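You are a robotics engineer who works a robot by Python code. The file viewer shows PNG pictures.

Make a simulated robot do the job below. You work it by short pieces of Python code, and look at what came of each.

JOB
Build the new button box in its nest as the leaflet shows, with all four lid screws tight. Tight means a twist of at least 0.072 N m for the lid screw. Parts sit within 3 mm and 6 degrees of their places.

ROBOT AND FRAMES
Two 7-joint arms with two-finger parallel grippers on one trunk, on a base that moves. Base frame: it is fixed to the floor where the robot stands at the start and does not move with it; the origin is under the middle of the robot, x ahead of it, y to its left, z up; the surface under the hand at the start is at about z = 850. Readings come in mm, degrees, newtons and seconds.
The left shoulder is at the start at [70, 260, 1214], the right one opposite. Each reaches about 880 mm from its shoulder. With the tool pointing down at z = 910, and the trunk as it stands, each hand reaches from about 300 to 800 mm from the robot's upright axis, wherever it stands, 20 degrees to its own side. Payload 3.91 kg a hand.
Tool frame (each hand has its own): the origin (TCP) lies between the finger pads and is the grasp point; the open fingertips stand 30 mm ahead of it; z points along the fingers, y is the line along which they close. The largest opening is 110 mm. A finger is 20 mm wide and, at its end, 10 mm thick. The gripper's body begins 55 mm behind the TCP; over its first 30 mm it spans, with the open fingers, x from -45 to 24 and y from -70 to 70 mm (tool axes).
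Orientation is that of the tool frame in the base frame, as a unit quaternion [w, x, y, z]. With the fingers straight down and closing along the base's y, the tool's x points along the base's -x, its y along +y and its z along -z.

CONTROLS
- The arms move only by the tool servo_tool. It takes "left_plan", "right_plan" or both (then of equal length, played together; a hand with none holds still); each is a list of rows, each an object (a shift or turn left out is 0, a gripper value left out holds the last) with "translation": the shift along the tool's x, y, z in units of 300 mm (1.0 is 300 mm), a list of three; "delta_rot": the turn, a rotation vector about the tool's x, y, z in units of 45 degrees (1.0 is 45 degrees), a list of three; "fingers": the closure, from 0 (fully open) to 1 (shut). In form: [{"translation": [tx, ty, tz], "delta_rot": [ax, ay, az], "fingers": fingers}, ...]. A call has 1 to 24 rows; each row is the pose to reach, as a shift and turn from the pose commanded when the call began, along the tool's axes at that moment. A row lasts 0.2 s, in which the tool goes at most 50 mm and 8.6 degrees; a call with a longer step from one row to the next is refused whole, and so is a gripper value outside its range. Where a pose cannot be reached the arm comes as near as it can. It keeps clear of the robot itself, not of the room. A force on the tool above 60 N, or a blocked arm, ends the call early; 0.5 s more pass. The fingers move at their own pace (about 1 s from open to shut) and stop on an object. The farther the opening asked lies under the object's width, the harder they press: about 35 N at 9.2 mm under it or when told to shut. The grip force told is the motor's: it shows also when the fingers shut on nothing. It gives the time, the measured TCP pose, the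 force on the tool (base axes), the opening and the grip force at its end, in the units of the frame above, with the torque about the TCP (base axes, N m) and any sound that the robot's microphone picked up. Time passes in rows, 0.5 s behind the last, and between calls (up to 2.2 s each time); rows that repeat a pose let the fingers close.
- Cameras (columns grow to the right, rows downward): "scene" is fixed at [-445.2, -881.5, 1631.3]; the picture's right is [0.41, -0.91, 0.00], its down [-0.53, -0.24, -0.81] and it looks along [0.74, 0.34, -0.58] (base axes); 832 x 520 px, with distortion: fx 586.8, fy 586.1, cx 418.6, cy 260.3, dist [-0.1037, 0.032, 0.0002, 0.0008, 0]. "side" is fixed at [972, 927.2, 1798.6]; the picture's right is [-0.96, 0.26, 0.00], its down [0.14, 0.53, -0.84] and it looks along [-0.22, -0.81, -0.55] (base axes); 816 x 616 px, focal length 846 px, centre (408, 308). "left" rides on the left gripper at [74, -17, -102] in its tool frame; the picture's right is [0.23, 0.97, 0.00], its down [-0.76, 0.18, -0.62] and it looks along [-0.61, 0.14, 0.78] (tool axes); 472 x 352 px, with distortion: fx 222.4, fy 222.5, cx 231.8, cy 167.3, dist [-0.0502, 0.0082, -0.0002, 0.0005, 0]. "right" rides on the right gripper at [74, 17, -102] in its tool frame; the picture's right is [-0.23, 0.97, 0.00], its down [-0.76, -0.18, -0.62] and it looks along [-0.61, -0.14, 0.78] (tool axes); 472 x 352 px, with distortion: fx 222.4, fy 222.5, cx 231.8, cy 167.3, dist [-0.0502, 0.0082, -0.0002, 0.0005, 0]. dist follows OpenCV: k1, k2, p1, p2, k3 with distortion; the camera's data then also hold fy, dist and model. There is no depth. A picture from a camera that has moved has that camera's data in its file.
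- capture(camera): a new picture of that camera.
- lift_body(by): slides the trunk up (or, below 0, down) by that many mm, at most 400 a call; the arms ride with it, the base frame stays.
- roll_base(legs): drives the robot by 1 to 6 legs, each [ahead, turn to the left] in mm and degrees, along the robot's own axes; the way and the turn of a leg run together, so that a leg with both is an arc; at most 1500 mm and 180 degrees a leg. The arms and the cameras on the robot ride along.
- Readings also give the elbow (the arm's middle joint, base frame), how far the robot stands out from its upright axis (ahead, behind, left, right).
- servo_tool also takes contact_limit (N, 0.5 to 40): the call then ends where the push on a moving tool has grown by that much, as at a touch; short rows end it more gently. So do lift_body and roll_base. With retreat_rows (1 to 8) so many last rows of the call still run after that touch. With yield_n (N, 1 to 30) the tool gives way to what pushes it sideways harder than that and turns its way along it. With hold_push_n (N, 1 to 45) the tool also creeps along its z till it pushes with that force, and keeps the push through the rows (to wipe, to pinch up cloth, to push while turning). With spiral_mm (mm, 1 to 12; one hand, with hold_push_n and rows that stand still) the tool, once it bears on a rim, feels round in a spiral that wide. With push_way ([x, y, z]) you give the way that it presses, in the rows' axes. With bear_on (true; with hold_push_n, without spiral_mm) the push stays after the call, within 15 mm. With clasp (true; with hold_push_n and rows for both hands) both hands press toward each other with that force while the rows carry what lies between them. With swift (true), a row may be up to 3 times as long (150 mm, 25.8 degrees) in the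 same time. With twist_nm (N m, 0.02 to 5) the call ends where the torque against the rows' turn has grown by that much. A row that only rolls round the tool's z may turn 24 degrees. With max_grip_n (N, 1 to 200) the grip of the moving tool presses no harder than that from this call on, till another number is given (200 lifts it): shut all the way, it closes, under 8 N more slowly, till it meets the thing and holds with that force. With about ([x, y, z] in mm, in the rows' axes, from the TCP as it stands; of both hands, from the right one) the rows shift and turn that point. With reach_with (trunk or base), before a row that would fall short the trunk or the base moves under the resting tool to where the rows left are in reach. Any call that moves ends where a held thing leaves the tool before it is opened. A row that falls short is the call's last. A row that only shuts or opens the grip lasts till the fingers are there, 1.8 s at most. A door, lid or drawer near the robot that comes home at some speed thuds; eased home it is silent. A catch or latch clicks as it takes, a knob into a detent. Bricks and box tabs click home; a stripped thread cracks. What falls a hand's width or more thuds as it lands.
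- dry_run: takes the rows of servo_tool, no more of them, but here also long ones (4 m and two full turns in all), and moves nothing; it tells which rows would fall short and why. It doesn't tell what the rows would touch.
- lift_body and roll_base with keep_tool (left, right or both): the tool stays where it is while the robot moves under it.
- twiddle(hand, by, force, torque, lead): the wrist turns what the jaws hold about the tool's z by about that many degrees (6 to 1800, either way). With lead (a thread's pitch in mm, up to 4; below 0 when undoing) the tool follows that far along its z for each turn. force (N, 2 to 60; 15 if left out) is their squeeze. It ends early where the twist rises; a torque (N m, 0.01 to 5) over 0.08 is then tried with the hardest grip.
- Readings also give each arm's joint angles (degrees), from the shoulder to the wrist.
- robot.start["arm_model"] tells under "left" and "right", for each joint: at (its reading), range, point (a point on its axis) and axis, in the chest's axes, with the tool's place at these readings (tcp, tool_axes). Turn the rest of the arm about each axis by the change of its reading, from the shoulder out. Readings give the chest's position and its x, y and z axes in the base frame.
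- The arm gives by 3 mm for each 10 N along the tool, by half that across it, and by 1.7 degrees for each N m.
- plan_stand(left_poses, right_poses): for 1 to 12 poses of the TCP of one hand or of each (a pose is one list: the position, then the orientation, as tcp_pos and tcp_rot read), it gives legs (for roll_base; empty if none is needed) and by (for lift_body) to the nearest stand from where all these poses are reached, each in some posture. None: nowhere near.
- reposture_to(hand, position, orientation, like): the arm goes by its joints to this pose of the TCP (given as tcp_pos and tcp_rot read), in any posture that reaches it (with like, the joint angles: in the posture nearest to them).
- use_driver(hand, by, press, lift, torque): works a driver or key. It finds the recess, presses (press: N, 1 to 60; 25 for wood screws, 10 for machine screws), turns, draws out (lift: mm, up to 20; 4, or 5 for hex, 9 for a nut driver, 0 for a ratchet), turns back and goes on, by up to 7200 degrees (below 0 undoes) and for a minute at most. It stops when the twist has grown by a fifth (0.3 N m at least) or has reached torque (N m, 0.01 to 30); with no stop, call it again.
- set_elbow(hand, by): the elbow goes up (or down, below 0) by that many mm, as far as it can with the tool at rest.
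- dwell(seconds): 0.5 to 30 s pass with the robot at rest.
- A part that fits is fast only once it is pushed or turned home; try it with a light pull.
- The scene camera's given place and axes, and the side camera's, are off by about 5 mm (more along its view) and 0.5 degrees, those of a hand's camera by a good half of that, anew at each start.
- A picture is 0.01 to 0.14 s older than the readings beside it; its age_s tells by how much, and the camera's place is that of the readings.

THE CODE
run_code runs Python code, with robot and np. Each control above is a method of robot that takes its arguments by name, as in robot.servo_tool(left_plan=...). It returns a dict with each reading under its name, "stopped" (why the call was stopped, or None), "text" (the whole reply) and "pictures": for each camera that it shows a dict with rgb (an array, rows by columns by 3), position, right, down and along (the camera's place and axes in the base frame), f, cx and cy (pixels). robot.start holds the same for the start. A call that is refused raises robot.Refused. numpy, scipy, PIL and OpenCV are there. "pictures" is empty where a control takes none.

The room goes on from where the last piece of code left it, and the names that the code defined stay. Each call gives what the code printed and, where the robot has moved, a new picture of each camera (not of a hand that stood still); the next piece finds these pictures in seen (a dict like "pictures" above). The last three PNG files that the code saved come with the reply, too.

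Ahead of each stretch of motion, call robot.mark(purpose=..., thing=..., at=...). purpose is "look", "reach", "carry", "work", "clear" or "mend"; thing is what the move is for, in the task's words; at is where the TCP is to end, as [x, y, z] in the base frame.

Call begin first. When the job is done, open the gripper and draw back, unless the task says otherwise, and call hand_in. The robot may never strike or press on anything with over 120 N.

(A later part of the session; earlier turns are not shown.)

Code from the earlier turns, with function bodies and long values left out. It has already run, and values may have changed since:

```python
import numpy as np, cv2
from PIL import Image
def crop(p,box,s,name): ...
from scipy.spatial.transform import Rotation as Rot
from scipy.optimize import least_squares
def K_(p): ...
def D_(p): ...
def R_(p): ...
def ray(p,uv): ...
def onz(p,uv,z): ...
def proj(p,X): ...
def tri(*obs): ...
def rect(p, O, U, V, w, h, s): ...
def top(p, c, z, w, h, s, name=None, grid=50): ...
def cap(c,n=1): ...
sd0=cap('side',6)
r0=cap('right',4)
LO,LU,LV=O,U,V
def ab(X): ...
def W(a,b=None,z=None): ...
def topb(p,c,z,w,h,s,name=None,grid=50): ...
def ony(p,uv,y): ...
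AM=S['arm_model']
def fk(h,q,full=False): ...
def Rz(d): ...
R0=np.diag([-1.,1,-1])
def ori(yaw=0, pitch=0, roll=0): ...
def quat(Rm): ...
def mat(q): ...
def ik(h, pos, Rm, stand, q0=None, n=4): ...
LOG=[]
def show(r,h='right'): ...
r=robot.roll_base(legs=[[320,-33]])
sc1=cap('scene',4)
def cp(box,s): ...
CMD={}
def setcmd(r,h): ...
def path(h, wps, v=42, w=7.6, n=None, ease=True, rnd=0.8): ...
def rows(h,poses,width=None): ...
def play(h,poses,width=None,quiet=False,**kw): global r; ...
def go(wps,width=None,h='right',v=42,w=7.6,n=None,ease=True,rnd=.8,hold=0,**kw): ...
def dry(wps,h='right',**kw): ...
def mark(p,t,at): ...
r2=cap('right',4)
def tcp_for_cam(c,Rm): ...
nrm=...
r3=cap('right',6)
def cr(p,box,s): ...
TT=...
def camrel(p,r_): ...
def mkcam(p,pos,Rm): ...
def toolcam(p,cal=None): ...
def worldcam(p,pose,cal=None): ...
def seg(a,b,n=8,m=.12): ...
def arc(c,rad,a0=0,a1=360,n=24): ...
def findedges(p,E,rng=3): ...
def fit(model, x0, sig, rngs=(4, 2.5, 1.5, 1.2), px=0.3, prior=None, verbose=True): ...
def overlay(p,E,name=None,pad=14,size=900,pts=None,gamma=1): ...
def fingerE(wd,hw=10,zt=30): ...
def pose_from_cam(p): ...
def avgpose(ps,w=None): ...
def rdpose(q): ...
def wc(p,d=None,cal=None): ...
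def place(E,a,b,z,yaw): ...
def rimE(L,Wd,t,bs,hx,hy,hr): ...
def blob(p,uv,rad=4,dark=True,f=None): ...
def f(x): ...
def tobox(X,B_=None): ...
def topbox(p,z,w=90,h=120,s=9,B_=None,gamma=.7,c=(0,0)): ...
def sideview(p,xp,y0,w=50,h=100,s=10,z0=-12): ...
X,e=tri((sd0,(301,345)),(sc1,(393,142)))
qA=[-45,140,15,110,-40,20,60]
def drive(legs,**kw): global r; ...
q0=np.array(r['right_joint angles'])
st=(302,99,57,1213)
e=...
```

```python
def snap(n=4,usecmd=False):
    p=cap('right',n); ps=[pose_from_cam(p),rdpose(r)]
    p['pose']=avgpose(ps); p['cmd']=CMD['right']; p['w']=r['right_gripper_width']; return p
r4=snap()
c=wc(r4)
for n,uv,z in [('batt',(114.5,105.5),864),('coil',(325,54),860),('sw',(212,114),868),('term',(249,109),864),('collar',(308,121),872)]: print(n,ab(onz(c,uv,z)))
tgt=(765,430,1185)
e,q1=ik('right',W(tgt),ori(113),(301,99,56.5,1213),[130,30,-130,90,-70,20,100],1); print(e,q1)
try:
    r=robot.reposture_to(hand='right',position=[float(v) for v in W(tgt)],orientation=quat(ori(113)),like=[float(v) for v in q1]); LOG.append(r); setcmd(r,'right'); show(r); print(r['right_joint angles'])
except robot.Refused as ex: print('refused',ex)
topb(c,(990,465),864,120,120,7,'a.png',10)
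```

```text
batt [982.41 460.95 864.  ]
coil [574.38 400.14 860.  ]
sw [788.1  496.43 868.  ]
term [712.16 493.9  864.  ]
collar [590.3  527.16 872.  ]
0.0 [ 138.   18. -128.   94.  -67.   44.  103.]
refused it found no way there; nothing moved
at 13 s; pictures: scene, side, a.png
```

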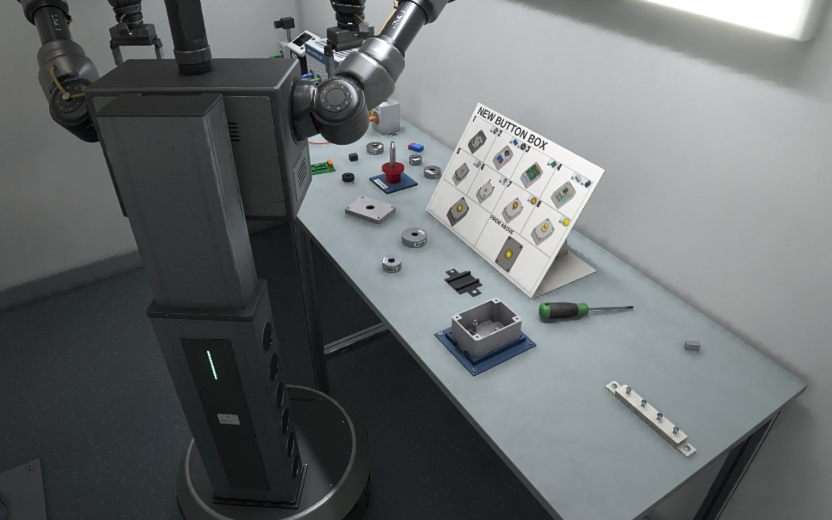

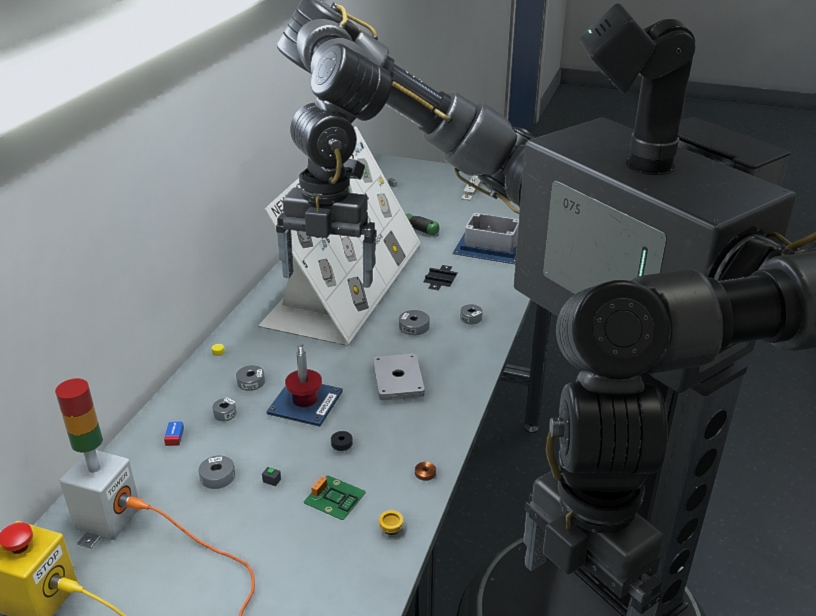

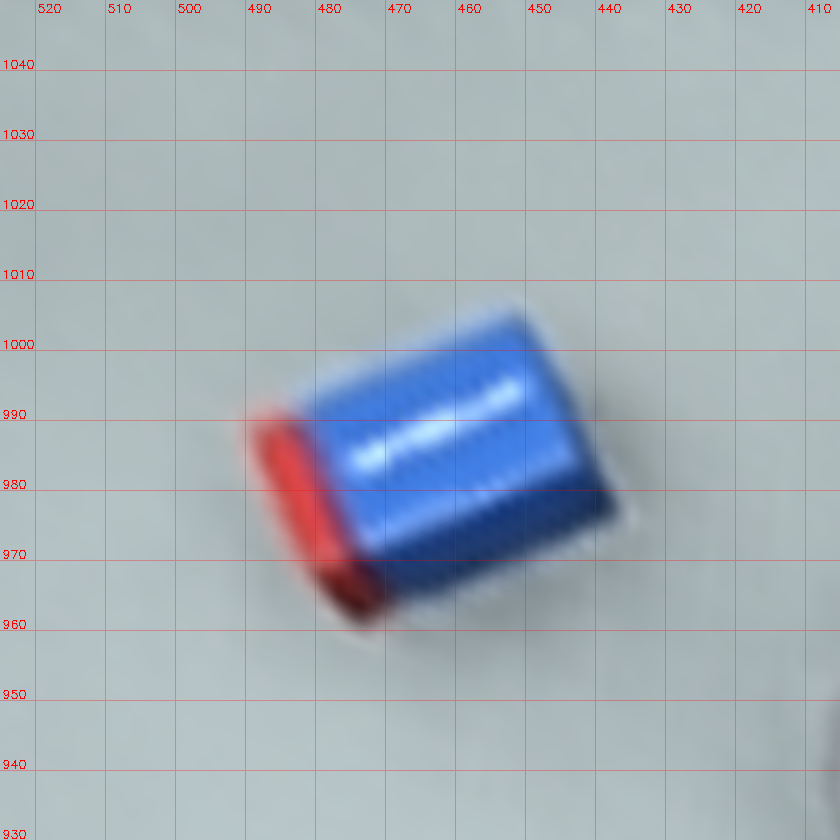

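```python
st=(301,99,56.5,1213); Rc=Rz(-35+st[2]); c0=W(st[0],st[1],st[3]); rg=np.array(AM['right']['range'])
def ikq(pos,Rm,qi,fix=None,st=st):
    Rc=Rz(-35+st[2]); c0=W(st[0],st[1],st[3]); p=Rc.T@(pos-c0); Rt=Rc.T@Rm; qi=np.clip(np.array(qi,float),rg[:,0]+1.1,rg[:,1]-1.1)
    def f(q):
        a,b=fk('right',q); return np.r_[a-p,300*Rot.from_matrix(b@Rt.T).as_rotvec(),.01*(q-qi),(q[fix[0]]-fix[1]) if fix else 0]
    s=least_squares(f,qi,bounds=(rg[:,0]+1,rg[:,1]-1),max_nfev=25); return np.linalg.norm(s.fun[:6]),s.x
def dleaf(X):
    d=X-(LO-15*nrm); u=np.clip(d@LU,-215,215); v=np.clip(d@LV,-150,150); return np.linalg.norm(d-u*LU-v*LV)
def chk(q0,q1):
    Ps=[];cl=1e9
    for t in np.linspace(0,1,13):
        a_,b_,pts=fk('right',q0+(q1-q0)*t,True); Ps.append(Rc@a_+c0)
        cl=min([cl]+[dleaf(Rc@(a_+b_@np.array(k))+c0) for k in [(0,65,30),(0,-65,30),(95,17,-95)]]+[dleaf(Rc@k+c0)-65 for k in pts[3:6]])
    Ps=np.array(Ps);d=Ps[-1]-Ps[0];t=np.clip((Ps-Ps[0])@d/(d@d),0,1)
    return np.linalg.norm(Ps-Ps[0]-t[:,None]*d,axis=1).max(),min(Ps[0,2],Ps[-1,2])-Ps[:,2].min(),cl
q0=np.array(r['right_joint angles']); out=[]
for a in (680,780,880):
  for b in (180,280,400):
    for z in (1080,1180,1280):
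      for q3 in (-143,-110,-80):
        e,q1=ikq(W(a,b,z),ori(113),[130,30,q3,90,-70,20,100],(2,q3))
        if e<1: out.append((*chk(q0,q1),a,b,z,*q1))
out=np.array(sorted(out)); print(out[:25].round(0))
```

```text
[[ 115.   95.   11.  880.  180. 1180.  162.   53. -144.  118.  -83.   37.   82.]
 [ 140.   61.   26.  780.  180. 1180.  169.   47. -142.  137.  -67.   42.  108.]
 [ 156.   51.   25.  880.  180. 1080.  150.   60. -143.  126.  -77.   22.   89.]
 [ 179.  113.   23.  880.  280. 1180.  151.   39. -143.  106.  -71.   39.   86.]
 [ 194.   67.   -0.  880.  280. 1080.  140.   44. -143.  113.  -64.   26.   93.]
 [ 196.   74.   13.  780.  280. 1180.  158.   33. -143.  123.  -56.   41.  110.]
 [ 203.    0.   72.  680.  180. 1280.  168.   43. -110.  135.  -75.   64.  124.]
 [ 213.   71.    7.  780.  280. 1180.  141.   43. -112.  122.  -83.   37.  108.]
 [ 213.   36.    7.  780.  280. 1080.  145.   35. -143.  130.  -52.   23.  115.]
 [ 219.   41.   24.  780.  280. 1280.  166.   27. -143.  111.  -65.   56.   98.]
 [ 228.   92.   25.  880.  280. 1280.  157.   31. -144.   92.  -83.   52.   70.]
 [ 235.   35.   12.  780.  280. 1080.  125.   46. -110.  129.  -80.   22.  114.]
 [ 236.   33.   31.  680.  280. 1180.  165.   21. -143.  134.  -35.   40.  133.]
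 [ 243.   16.   14.  680.  280. 1080.  149.   20. -143.  141.  -35.   20.  137.]
 [ 249.   55.    3.  680.  400. 1180.  153.    9. -143.  112.  -33.   45.  130.]
 [ 254.   38.   39.  680.  280. 1180.  145.   34. -110.  134.  -67.   41.  134.]
 [ 254.   23.   12.  680.  400. 1280.  161.    7. -143.  101.  -38.   62.  123.]
 [ 256.   24.   -7.  680.  400. 1080.  142.    9. -143.  118.  -32.   29.  133.]
 [ 263.    0.   46.  680.  280. 1280.  156.   31. -110.  120.  -77.   56.  119.]
 [ 263.    8.   13.  680.  280. 1080.  130.   34. -110.  142.  -66.   23.  140.]
 [ 282.   96.  -35.  880.  400. 1080.  131.   26. -143.   92.  -57.   35.   93.]
 [ 283.  150.  -13.  880.  400. 1180.  139.   22. -143.   84.  -66.   47.   84.]
 [ 284.   71.    9.  680.  400. 1180.  135.   21. -110.  109.  -73.   39.  121.]
 [ 284.  100.    8.  780.  400. 1180.  147.   18. -143.  102.  -50.   46.  109.]
 [ 287.   52.   -9.  780.  400. 1080.  136.   20. -143.  108.  -46.   31.  114.]]
at 13 s; pictures: none, as the robot has not moved
```

```python
out=[]
for a in (700,740,780):
  for b in (170,200,230):
    for z in (1240,1280,1310):
      for q3 in (-135,-120,-105):
        e,q1=ikq(W(a,b,z),ori(113),[150,40,q3,120,-70,50,100],(2,q3))
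        if e<1 and q1[0]<167 and q1[4]>-82: out.append((*chk(q0,q1),a,b,z,*q1))
out=np.array([o for o in out if o[0]<195 and o[1]<45]); out=out[np.argsort(-out[:,2])]; print(out[:8].round(0))
for o in out[:5]:
    if o[2]<45: break
    try:
        r=robot.reposture_to(hand='right',position=[float(v) for v in W(o[3:6])],orientation=quat(ori(113)),like=[float(v) for v in o[6:]]); LOG.append(r); setcmd(r,'right'); show(r); print(r['right_joint angles']); break
    except robot.Refused as ex: print('refused',ex)
dry([((900,420,1120),None),((984,464,960),ori(113)),((984,464,885),None)])
```

```text
[[ 179.    0.   72.  700.  170. 1240.  161.   49. -105.  141.  -78.   59.  126.]
 [ 195.    0.   65.  700.  200. 1240.  157.   45. -105.  137.  -78.   56.  125.]
 [ 175.   17.   49.  740.  200. 1240.  163.   45. -120.  132.  -78.   53.  113.]
 [ 194.   23.   40.  740.  230. 1240.  160.   42. -120.  128.  -77.   51.  112.]
 [ 175.   41.   24.  780.  230. 1240.  165.   40. -135.  123.  -73.   49.  102.]]
refused it found no way there; nothing moved
refused it found no way there; nothing moved
refused it found no way there; nothing moved
right hand would fall short: row 6, 7, 8, 9, 10, 11, 12 (row 6: joint 2, 5 at its end (1 is at the shoulder); short by 39.0 mm and 3.0 degrees; another posture of the arm reaches the last pose; with reach_with the robot looks for a place from which the rows are in reach)
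at 13 s; pictures: scene, side
```

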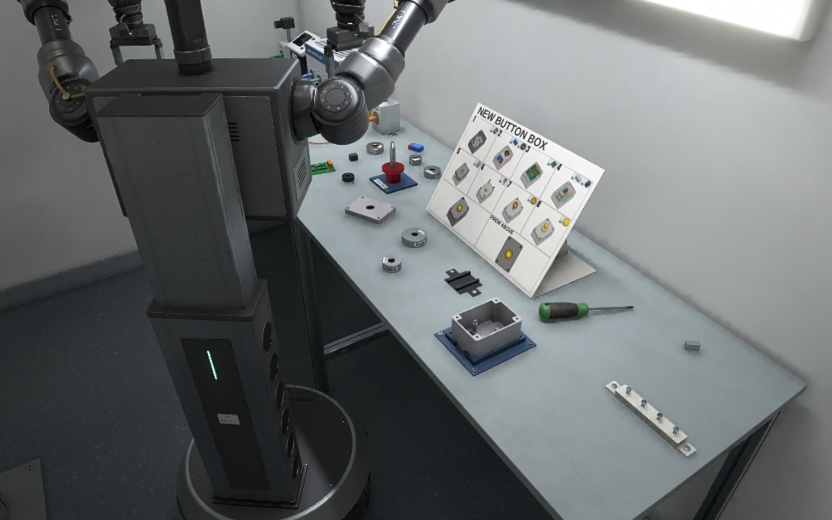

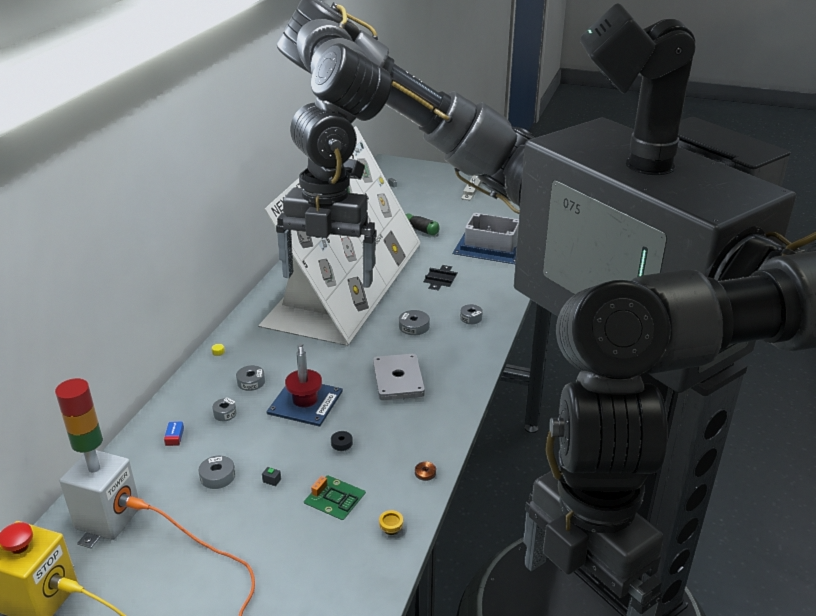

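```python
drive([[0,30]])
r5=snap()
st=(*ab(r['chest position'])[:2],35+np.degrees(np.arctan2(r['chest axes'][0][1],r['chest axes'][0][0])),1213); Rc=Rz(-35+st[2]); c0=W(st[0],st[1],st[3])
q0=np.array(r['right_joint angles']); out=[]
for a in (780,840,900):
  for b in (380,440):
    for z in (1080,1130):
      for q3 in (-140,-120):
        e,q1=ikq(W(a,b,z),ori(113),[150,40,q3,120,-70,50,100],(2,q3),st)
        if e<1: out.append((*chk(q0,q1),a,b,z,*q1))
out=np.array(sorted(out)); print(out.round(0))
dry([((850,450,1110),ori(113)),((984,464,980),None),((984,464,885),None)])
```

```text
t 14.8 stop None | ab [ 555.08  546.4  1177.4 ] ypr [128.01   3.31  -0.49] F [-0.39  0.21  0.1 ] T [0.   0.03 0.03] w 110.0 g 0.0
   chest [ 301.23  100.32 1214.3 ] heading 86.18 left [ -45.96  688.57 1157.6 ]
[[ 158.   46.   46.  780.  440. 1080.  151.   65. -141.  127.  -83.   22.  115.]]
every row is in reach
at 15 s; pictures: scene, right, left, side
```

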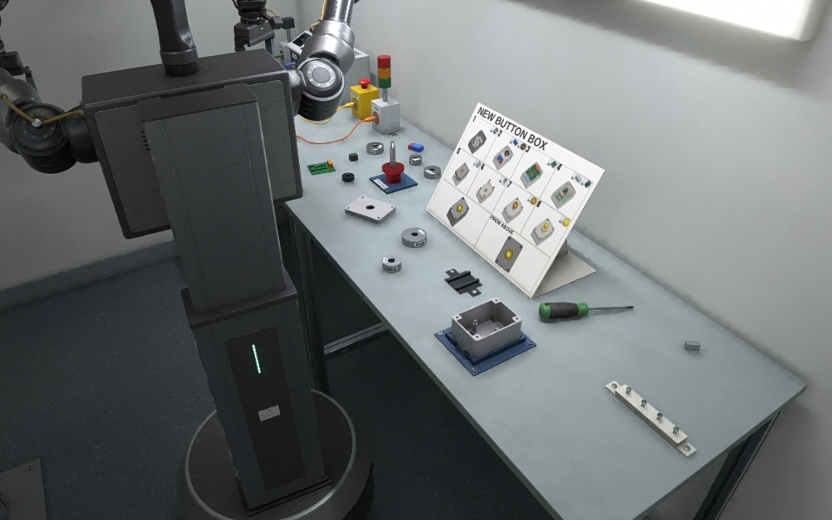

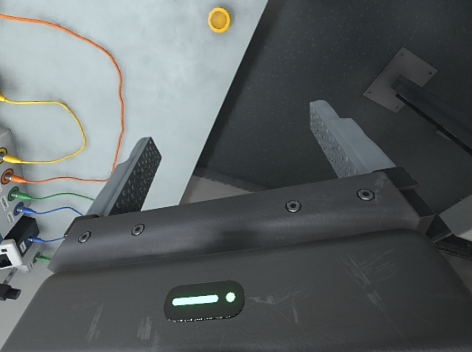

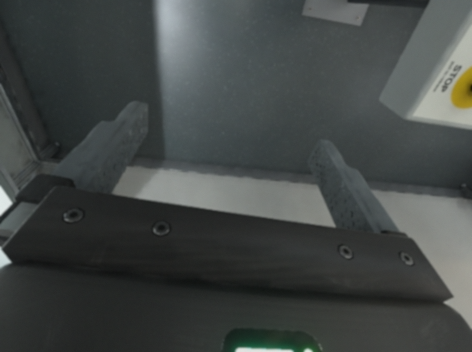

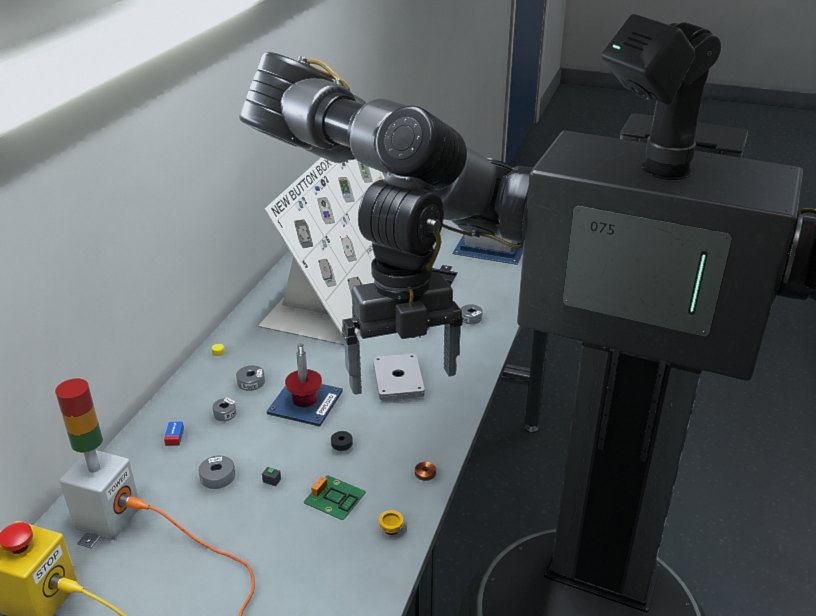

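```python
l5=cap('left',2)
mark('reach','battery',(986,465,886))
go([((850,450,1110),ori(115)),((984,464,1010),ori(113)),((986,465,945),None)],width=46)
r6=snap(); c=wc(r6)
topb(c,(986,465),864,90,90,10,'a.png',10)
print(ab(c['position']),ab(r6['pose'][0]))
```

```text
t 18.3 stop None | ab [986.89 461.64 946.1 ] ypr [113.14   0.02  -0.16] F [ 0.93  0.41 -0.2 ] T [ 0.01 -0.02  0.01] w 46.1 g 0.1
   read-cmd [ 0.89 -3.36  1.1 ] q [-39.6, 115.6, 5.7, 86.4, -54.3, 21.5, 76.9]
    right joints allow a turn about the tool's z of : [100.0, -280.0]
[ 999.73  386.36 1052.66] [987.25 462.16 946.46]
at 18 s; pictures: scene, right, side, a.png
```

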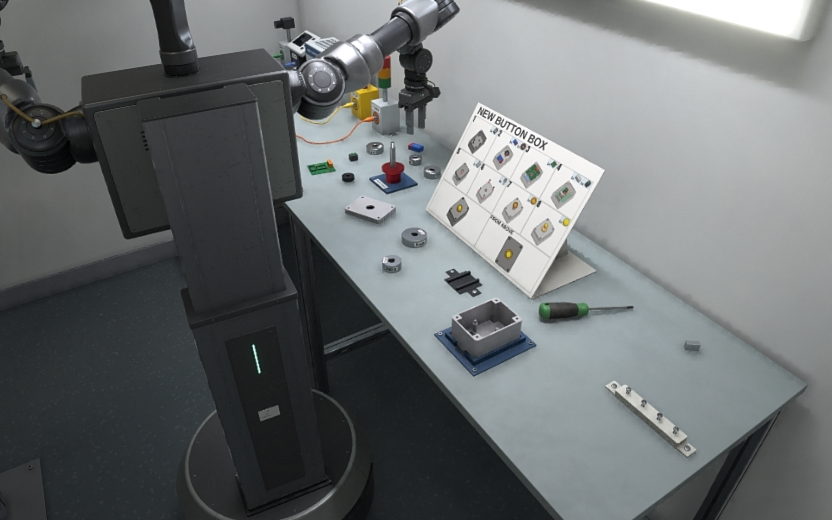

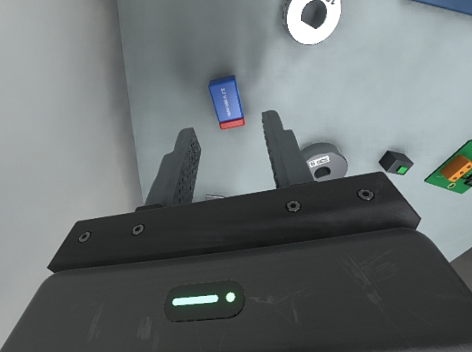

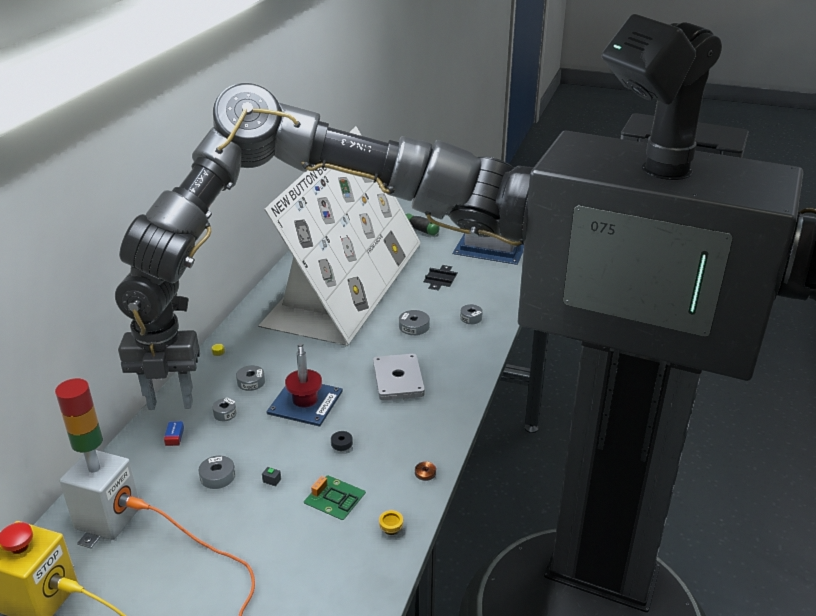

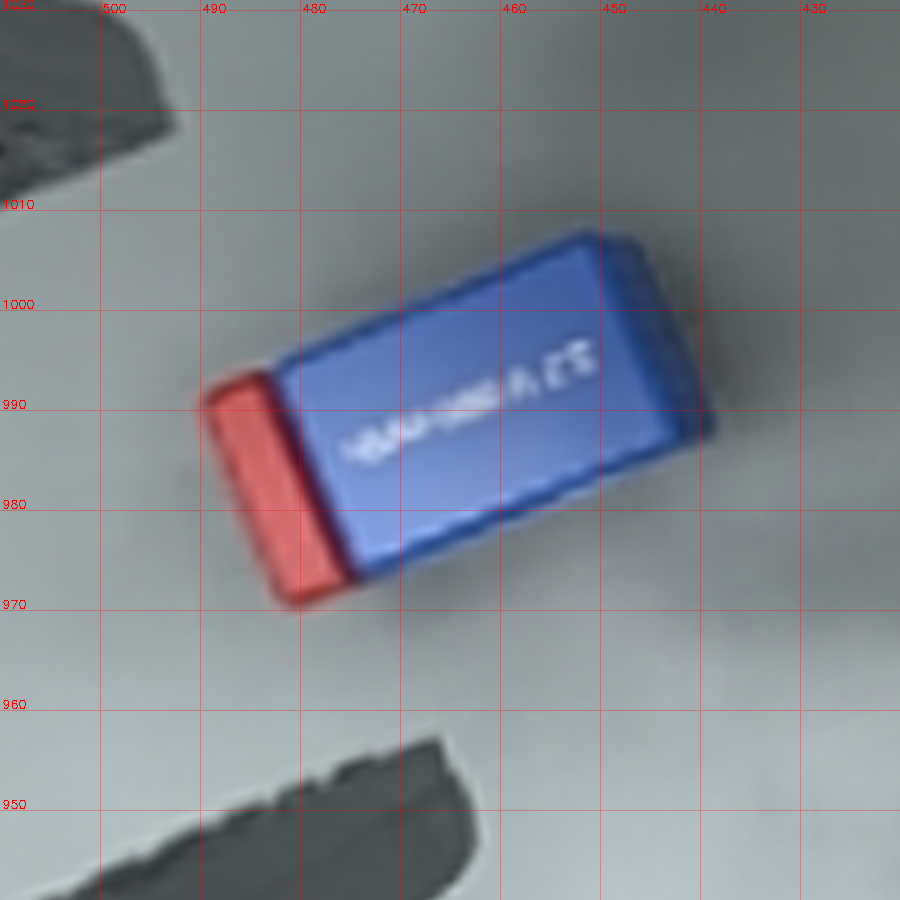

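```python
def cuboidE(cam,a,b,z,yaw,L,Wd,H,inner=False,n=8,Rm=None,org=None):
    # silhouette (and, if inner, all seen) edges of a block; z = underside
    Rm=Rz(-35+yaw) if Rm is None else Rm; org=W(a,b,z) if org is None else org
    cpos=Rm.T@(np.array(cam['position'])-org)-[0,0,H/2]; hs=np.array([L,Wd,H])/2; E=[]
    for k in range(3):
        i,j=[m for m in range(3) if m!=k]
        for si in (1,-1):
            for sj in (1,-1):
                v=int(si*cpos[i]>hs[i])+int(sj*cpos[j]>hs[j])
                if v==1 or (inner and v==2): E.append((k,i,j,si,sj))
    return E
def cuboidP(E,L,Wd,H,n=8):
    hs=np.array([L,Wd,H])/2;o=[]
    for k,i,j,si,sj in E:
        p=np.zeros(3);p[i]=si*hs[i];p[j]=sj*hs[j];q=p.copy();p[k]=-hs[k];q[k]=hs[k]
        o.append(seg(p+[0,0,H/2],q+[0,0,H/2],n if k<2 else 2,.15 if k<2 else .35))
    return np.vstack(o)
PS=[.6,.6,.6,.07,.07,.07]
def fitblock(vs,x0,sg,rngs=(3,2,1.5,1),inner=False,names='abc'):
    # x: a,b,z underside,yaw,L,W,H ; the last view is the reference
    Es=[cuboidE(wc(p),*x0,inner=inner) for p in vs]; k=len(vs)-1
    cams=lambda x:[wc(p,x[7+6*i:13+6*i]) for i,p in enumerate(vs[:-1])]+[wc(vs[-1])]
    md=lambda x:[(c,place(cuboidP(E,*x[4:7]),*x[:4])) for c,E in zip(cams(x),Es)]
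    x=fit(md,np.r_[x0,np.zeros(6*k)],np.r_[sg,np.array(PS*k)*1.5],rngs=rngs)
    Image.fromarray(np.hstack([cv2.resize(overlay(c,E,size=600),(600,600)) for c,E in md(x)])).save('a.png')
    return x[:7]
BT=fitblock([r4,r6],[988.5,465,850,112,44,24,14],[5,5,.7,5,3,3,3])
```

```text
fit [988.49 465.64 849.85 113.22  42.91  21.46  15.52   0.88  -0.17   0.75   0.    -0.11  -0.03] +- [0.08 0.28 0.63 0.33 0.27 0.18 0.52 0.7  0.63 0.78 0.09 0.08 0.1 ] n 72 / 72 med px 0.09
at 18 s; pictures: a.png
```

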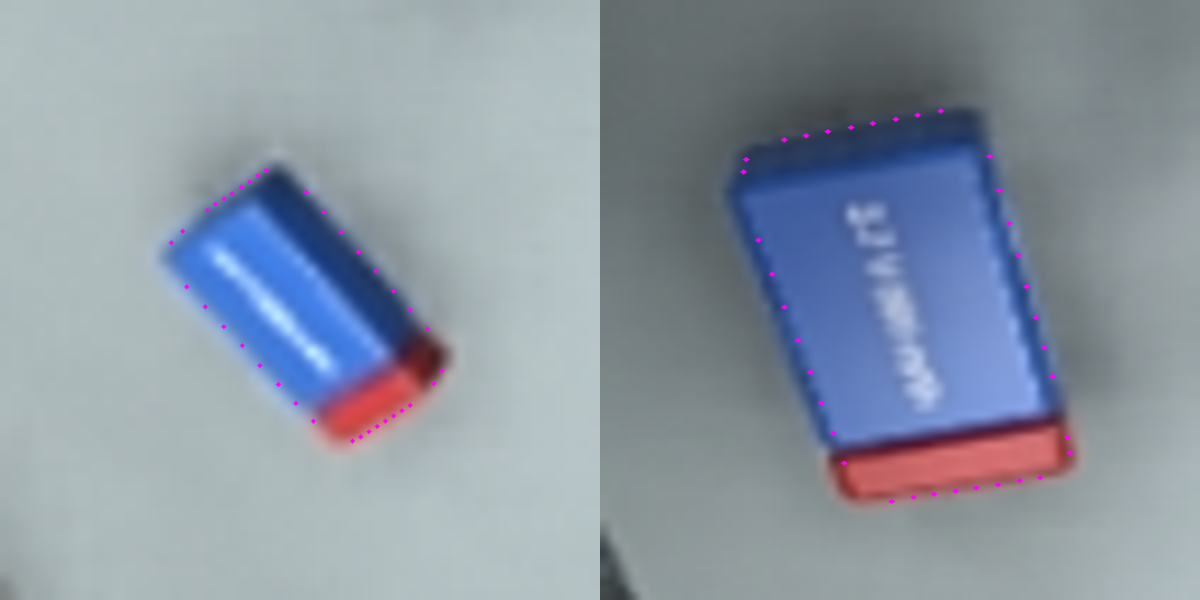

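```python
BT=fitblock([r4,r6],[989.3,465.8,850,112.5,43.5,24.2,14],[5,5,.7,5,3,.4,3],rngs=(.9,.8))
def sync(p): CMD['right']=p['pose']
sync(r6)
zt=850+BT[6]-7; print('tips',zt)
assert 855<zt<860
go([((BT[0],BT[1],915),ori(BT[3])),((BT[0],BT[1],zt+30),None)],v=20)
r7=snap()
x=fitblock([r4,r6,r7],BT,[5,5,3,5,3,.4,3],rngs=(1.2,.8)); print(ab(r7['pose'][0]))
```

```text
fit [989.1  466.27 849.96 113.01  43.41  23.18  14.1    0.69  -0.12   1.21   0.02  -0.13  -0.03] +- [0.08 0.28 0.63 0.32 0.28 0.17 0.53 0.7  0.63 0.78 0.09 0.08 0.1 ] n 72 / 72 med px 0.13
tips 857.1049955630443
t 19.5 stop None | ab [988.56 468.67 885.8 ] ypr [113.14   0.02  -0.16] F [1.18 0.58 0.4 ] T [-0.    0.02 -0.03] w 46.1 g 0.1
   read-cmd [-0.54  2.4  -1.3 ] q [-53.4, 115.6, 10.4, 82.9, -45.7, 19.8, 78.9]
    right joints allow a turn about the tool's z of : [100.0, -290.0]
fit [989.11 467.33 849.76 113.16  43.21  22.97  14.19   0.71   0.45   1.13   0.06  -0.12   0.01  -0.05   1.35  -0.96   0.02  -0.     0.02] +- [0.09 0.45 0.97 0.21 0.29 0.15 0.5  0.75 0.63 0.78 0.09 0.09 0.1  0.18 0.28 0.55 0.1  0.1  0.1 ] n 107 / 108 med px 0.12
[988.64 468.89 886.18]
at 20 s; pictures: scene, right, side, a.png
```

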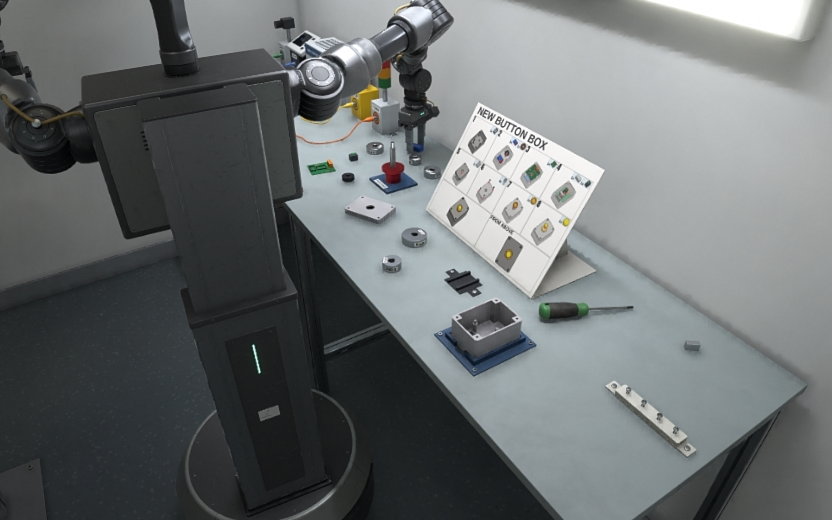

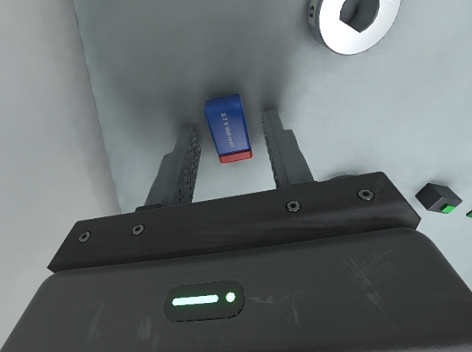

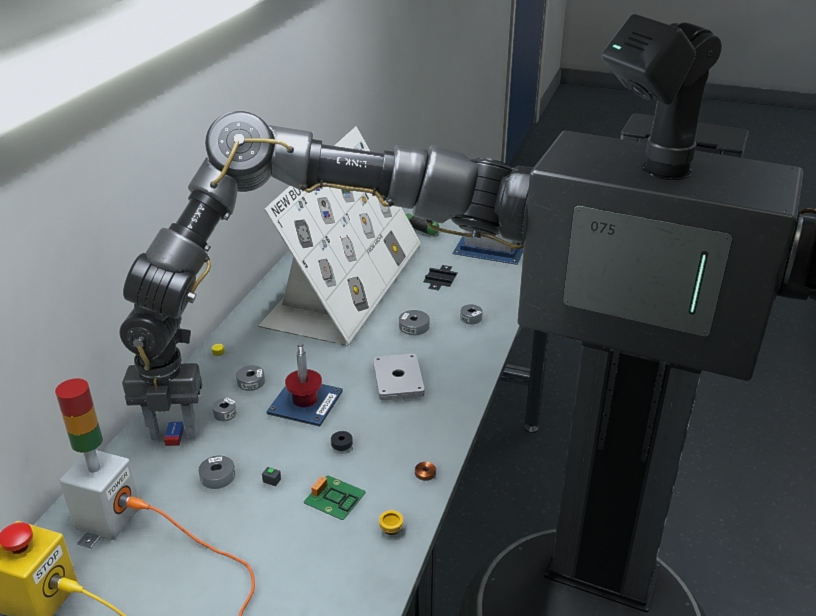

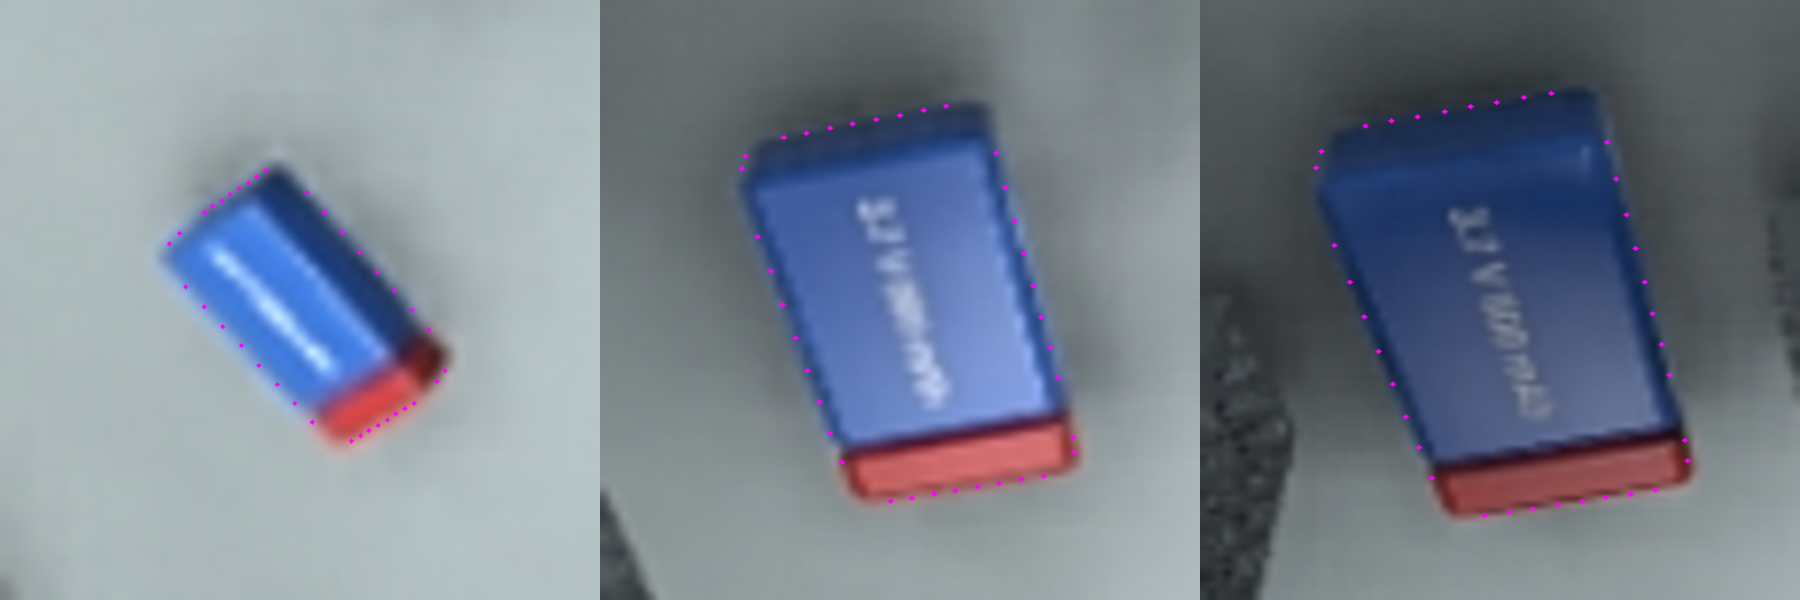

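```python
sync(r7)
go([((x[0],x[1],887.3),None)],width=0,hold=3,max_grip_n=20)
print(r['text'][-300:])
g7=snap()
def intool(p,x0,dims,sg,rngs=(1.5,1),name='a.png'):
    # block held in the tool: x = tool x, y, z of its underside centre, rot x,y,z (deg)
    c=toolcam(p); Rm=lambda x:Rot.from_rotvec(np.radians(x[3:6])).as_matrix()@R0
    E=cuboidP(cuboidE(c,0,0,0,0,*dims,Rm=Rm(np.array(x0,float)),org=np.array(x0[:3],float)),*dims)
    md=lambda x:[(c,E@Rm(x).T+x[:3])]
    x=fit(md,x0,sg,rngs=rngs); overlay(c,np.vstack([md(x)[0][1]]),name,size=700); return x
BDIM=x[4:7]
intool(g7,[0,0,37.5,0,0,0],BDIM,[3,3,3,.5,1,.5])
dry([((985,464,1010),None),((800,420,1100),ori(200))])
```

```text
t 20.8 stop None | ab [988.81 467.26 886.8 ] ypr [113.14   0.02  -0.16] F [ 0.13  0.34 -0.5 ] T [0. 0. 0.] w 23.5 g 7.3
   read-cmd [-0.29 -0.07 -0.5 ] q [-52.8, 115.4, 10.0, 83.0, -46.1, 19.9, 78.6]
    left_mean force : [0.01, 0.23, 0.24]
    right_mean force : [0.07, -0.2, 0.01]
    right joints allow a turn about the tool's z of : [100.0, -290.0]
urn about the tool's z of: [100.0, -290.0]
trunk travel left (down, up): [-724.0, 216.0]
robot x, y, heading: [304.2, -93.3, 51.2]
stands out: [618.0, 284.0, 534.0, 722.0]
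chest position: [303.5, -91.0, 1213.5]
chest axes: [[0.6273, 0.7788, -0.0002], [-0.7788, 0.6273, 0.0001], [0.0002, 0.0001, 1.0]]
fit [-0.21  0.51 38.4   0.47 -0.67 -0.28] +- [0.28 0.12 0.45 0.43 0.86 0.32] n 29 / 36 med px 0.11
a.png origin [190  80] scale 7
every row is in reach
at 21 s; pictures: scene, right, side, a.png
```

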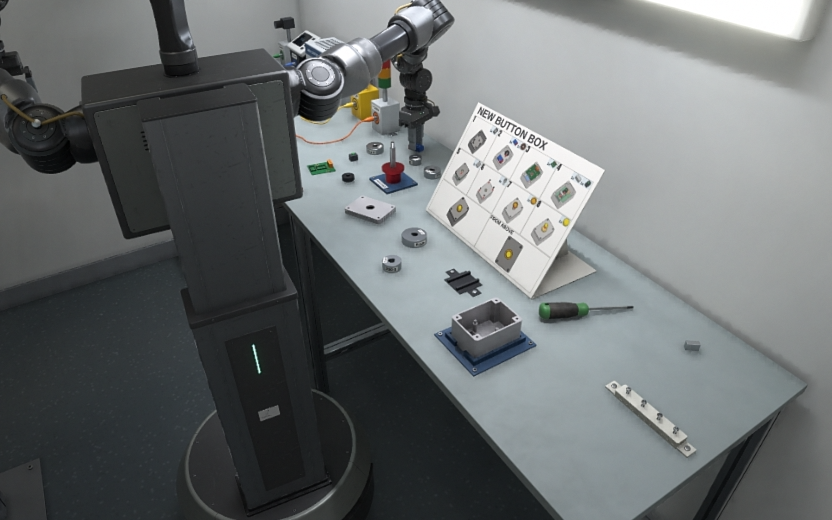

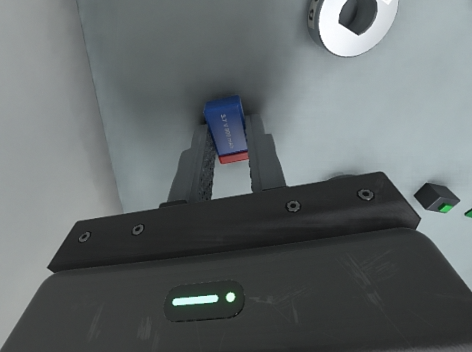

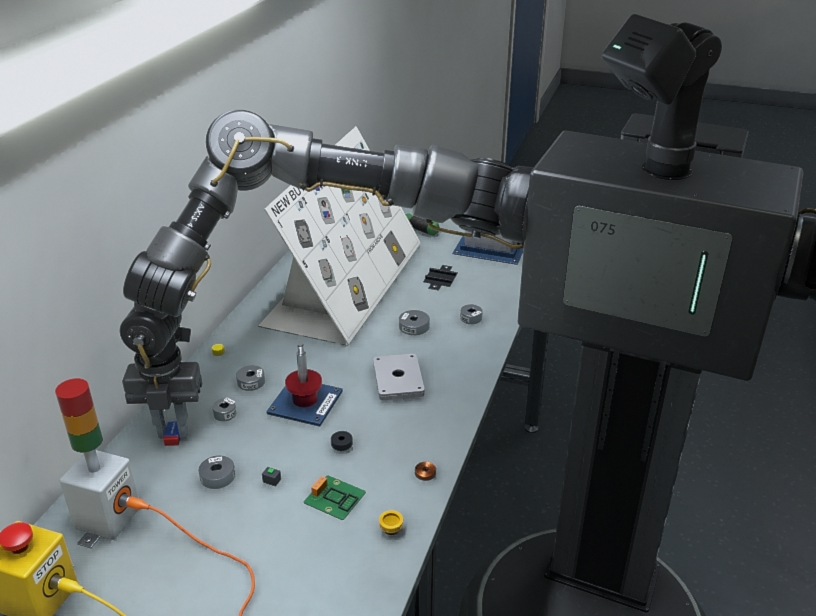

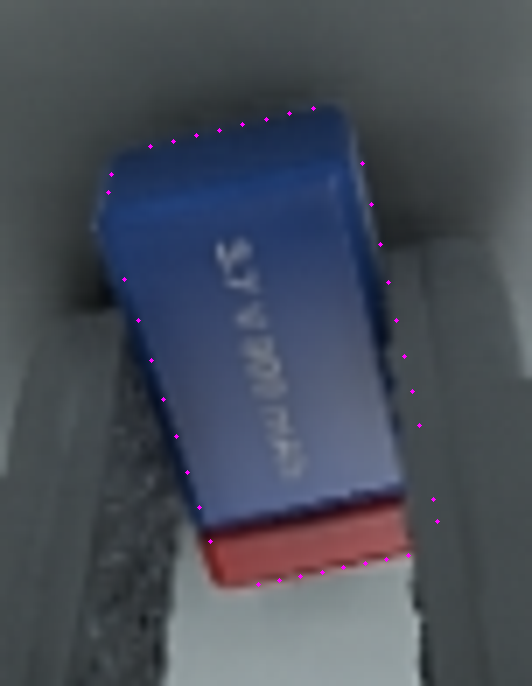

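```python
mark('carry','battery',(648,-338,893))
wps=[((985,465,960),ori(113.2)),((930,440,1060),ori(213)),((773,362,1060),ori(333))]
dry(wps)
try: go(wps,w=20)
except robot.Refused as ex: print('refused',ex)
```

```text
right hand would fall short: row 20, 21, 22, 23, 24 (row 20: joint 7 at its end (1 is at the shoulder); short by 5.0 mm and 110.0 degrees; another posture of the arm reaches the last pose; with reach_with the robot looks for a place from which the rows are in reach)
refused row 3 steps farther than a row can; nothing moved
at 21 s; pictures: scene, side
```

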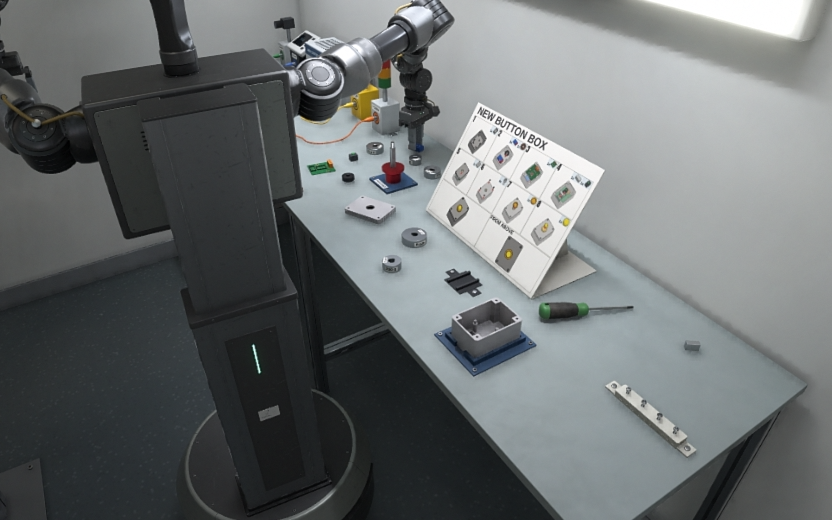

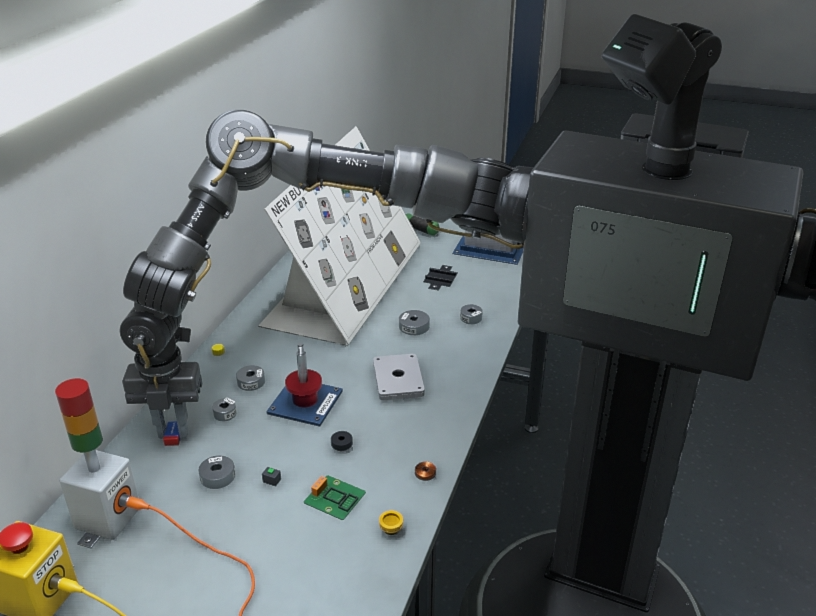

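```python
def rows(h,poses,width=None):
    p0,Rc=CMD[h];o=[];last=np.zeros(3)
    for i,(p,Rm) in enumerate(poses):
        rv=np.degrees(Rot.from_matrix(Rc.T@Rm).as_rotvec()); m=np.linalg.norm(rv)
        if m>90:
            alt=rv*(m-360)/m
            if np.linalg.norm(alt-last)<np.linalg.norm(rv-last): rv=alt
        last=rv
        row=dict(translation=[float(x) for x in Rc.T@(p-p0)/300],delta_rot=[float(x) for x in rv/45])
        wd=width[i] if isinstance(width,list) else width
        if wd is not None: row['fingers']=float(np.clip(1-wd/110,0,1))
        o.append(row)
    return o
def dry(wps,h='right',**kw):
    ps=path(h,wps,**kw)
    if len(ps)>24: ps=path(h,wps,n=24)
    t=robot.dry_run(**{h+'_plan':rows(h,ps)})['text']; print(t); return t.startswith('every row')
wps=[((986,466,950),ori(116)),((900,470,1055),ori(180)),((720,475,1060),ori(275))]
assert dry(wps)
go(wps,w=8.3)
assert 21<r['right_gripper_width']<25
drive([[0,-82]])
dry([((670,-320,1010),ori(260)),((646,-338,965),ori(271.5))])
```

```text
every row is in reach
t 25.8 stop None | ab [ 718.21  475.92 1059.5 ] ypr [-85.25   0.18  -0.37] F [ 0.66  0.1  -0.2 ] T [ 0.01 -0.01  0.  ] w 22.7 g 20.2
   read-cmd [-1.79  0.92 -0.5 ] q [-29.4, 135.4, 21.8, 128.1, -53.0, 20.6, -33.2]
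    right joints allow a turn about the tool's z of : [200.0, -140.0]
t 29.8 stop None | ab [ 727.12 -265.57 1060.5 ] ypr [-167.84    0.02   -0.11] F [-0.14  0.02  0.  ] T [0.   0.01 0.01] w 22.7 g 20.1
   chest [ 300.94   99.87 1213.6 ] heading 3.54 left [ 840.52  522.13 1156.9 ]
every row is in reach
at 30 s; pictures: scene, right, left, side
```

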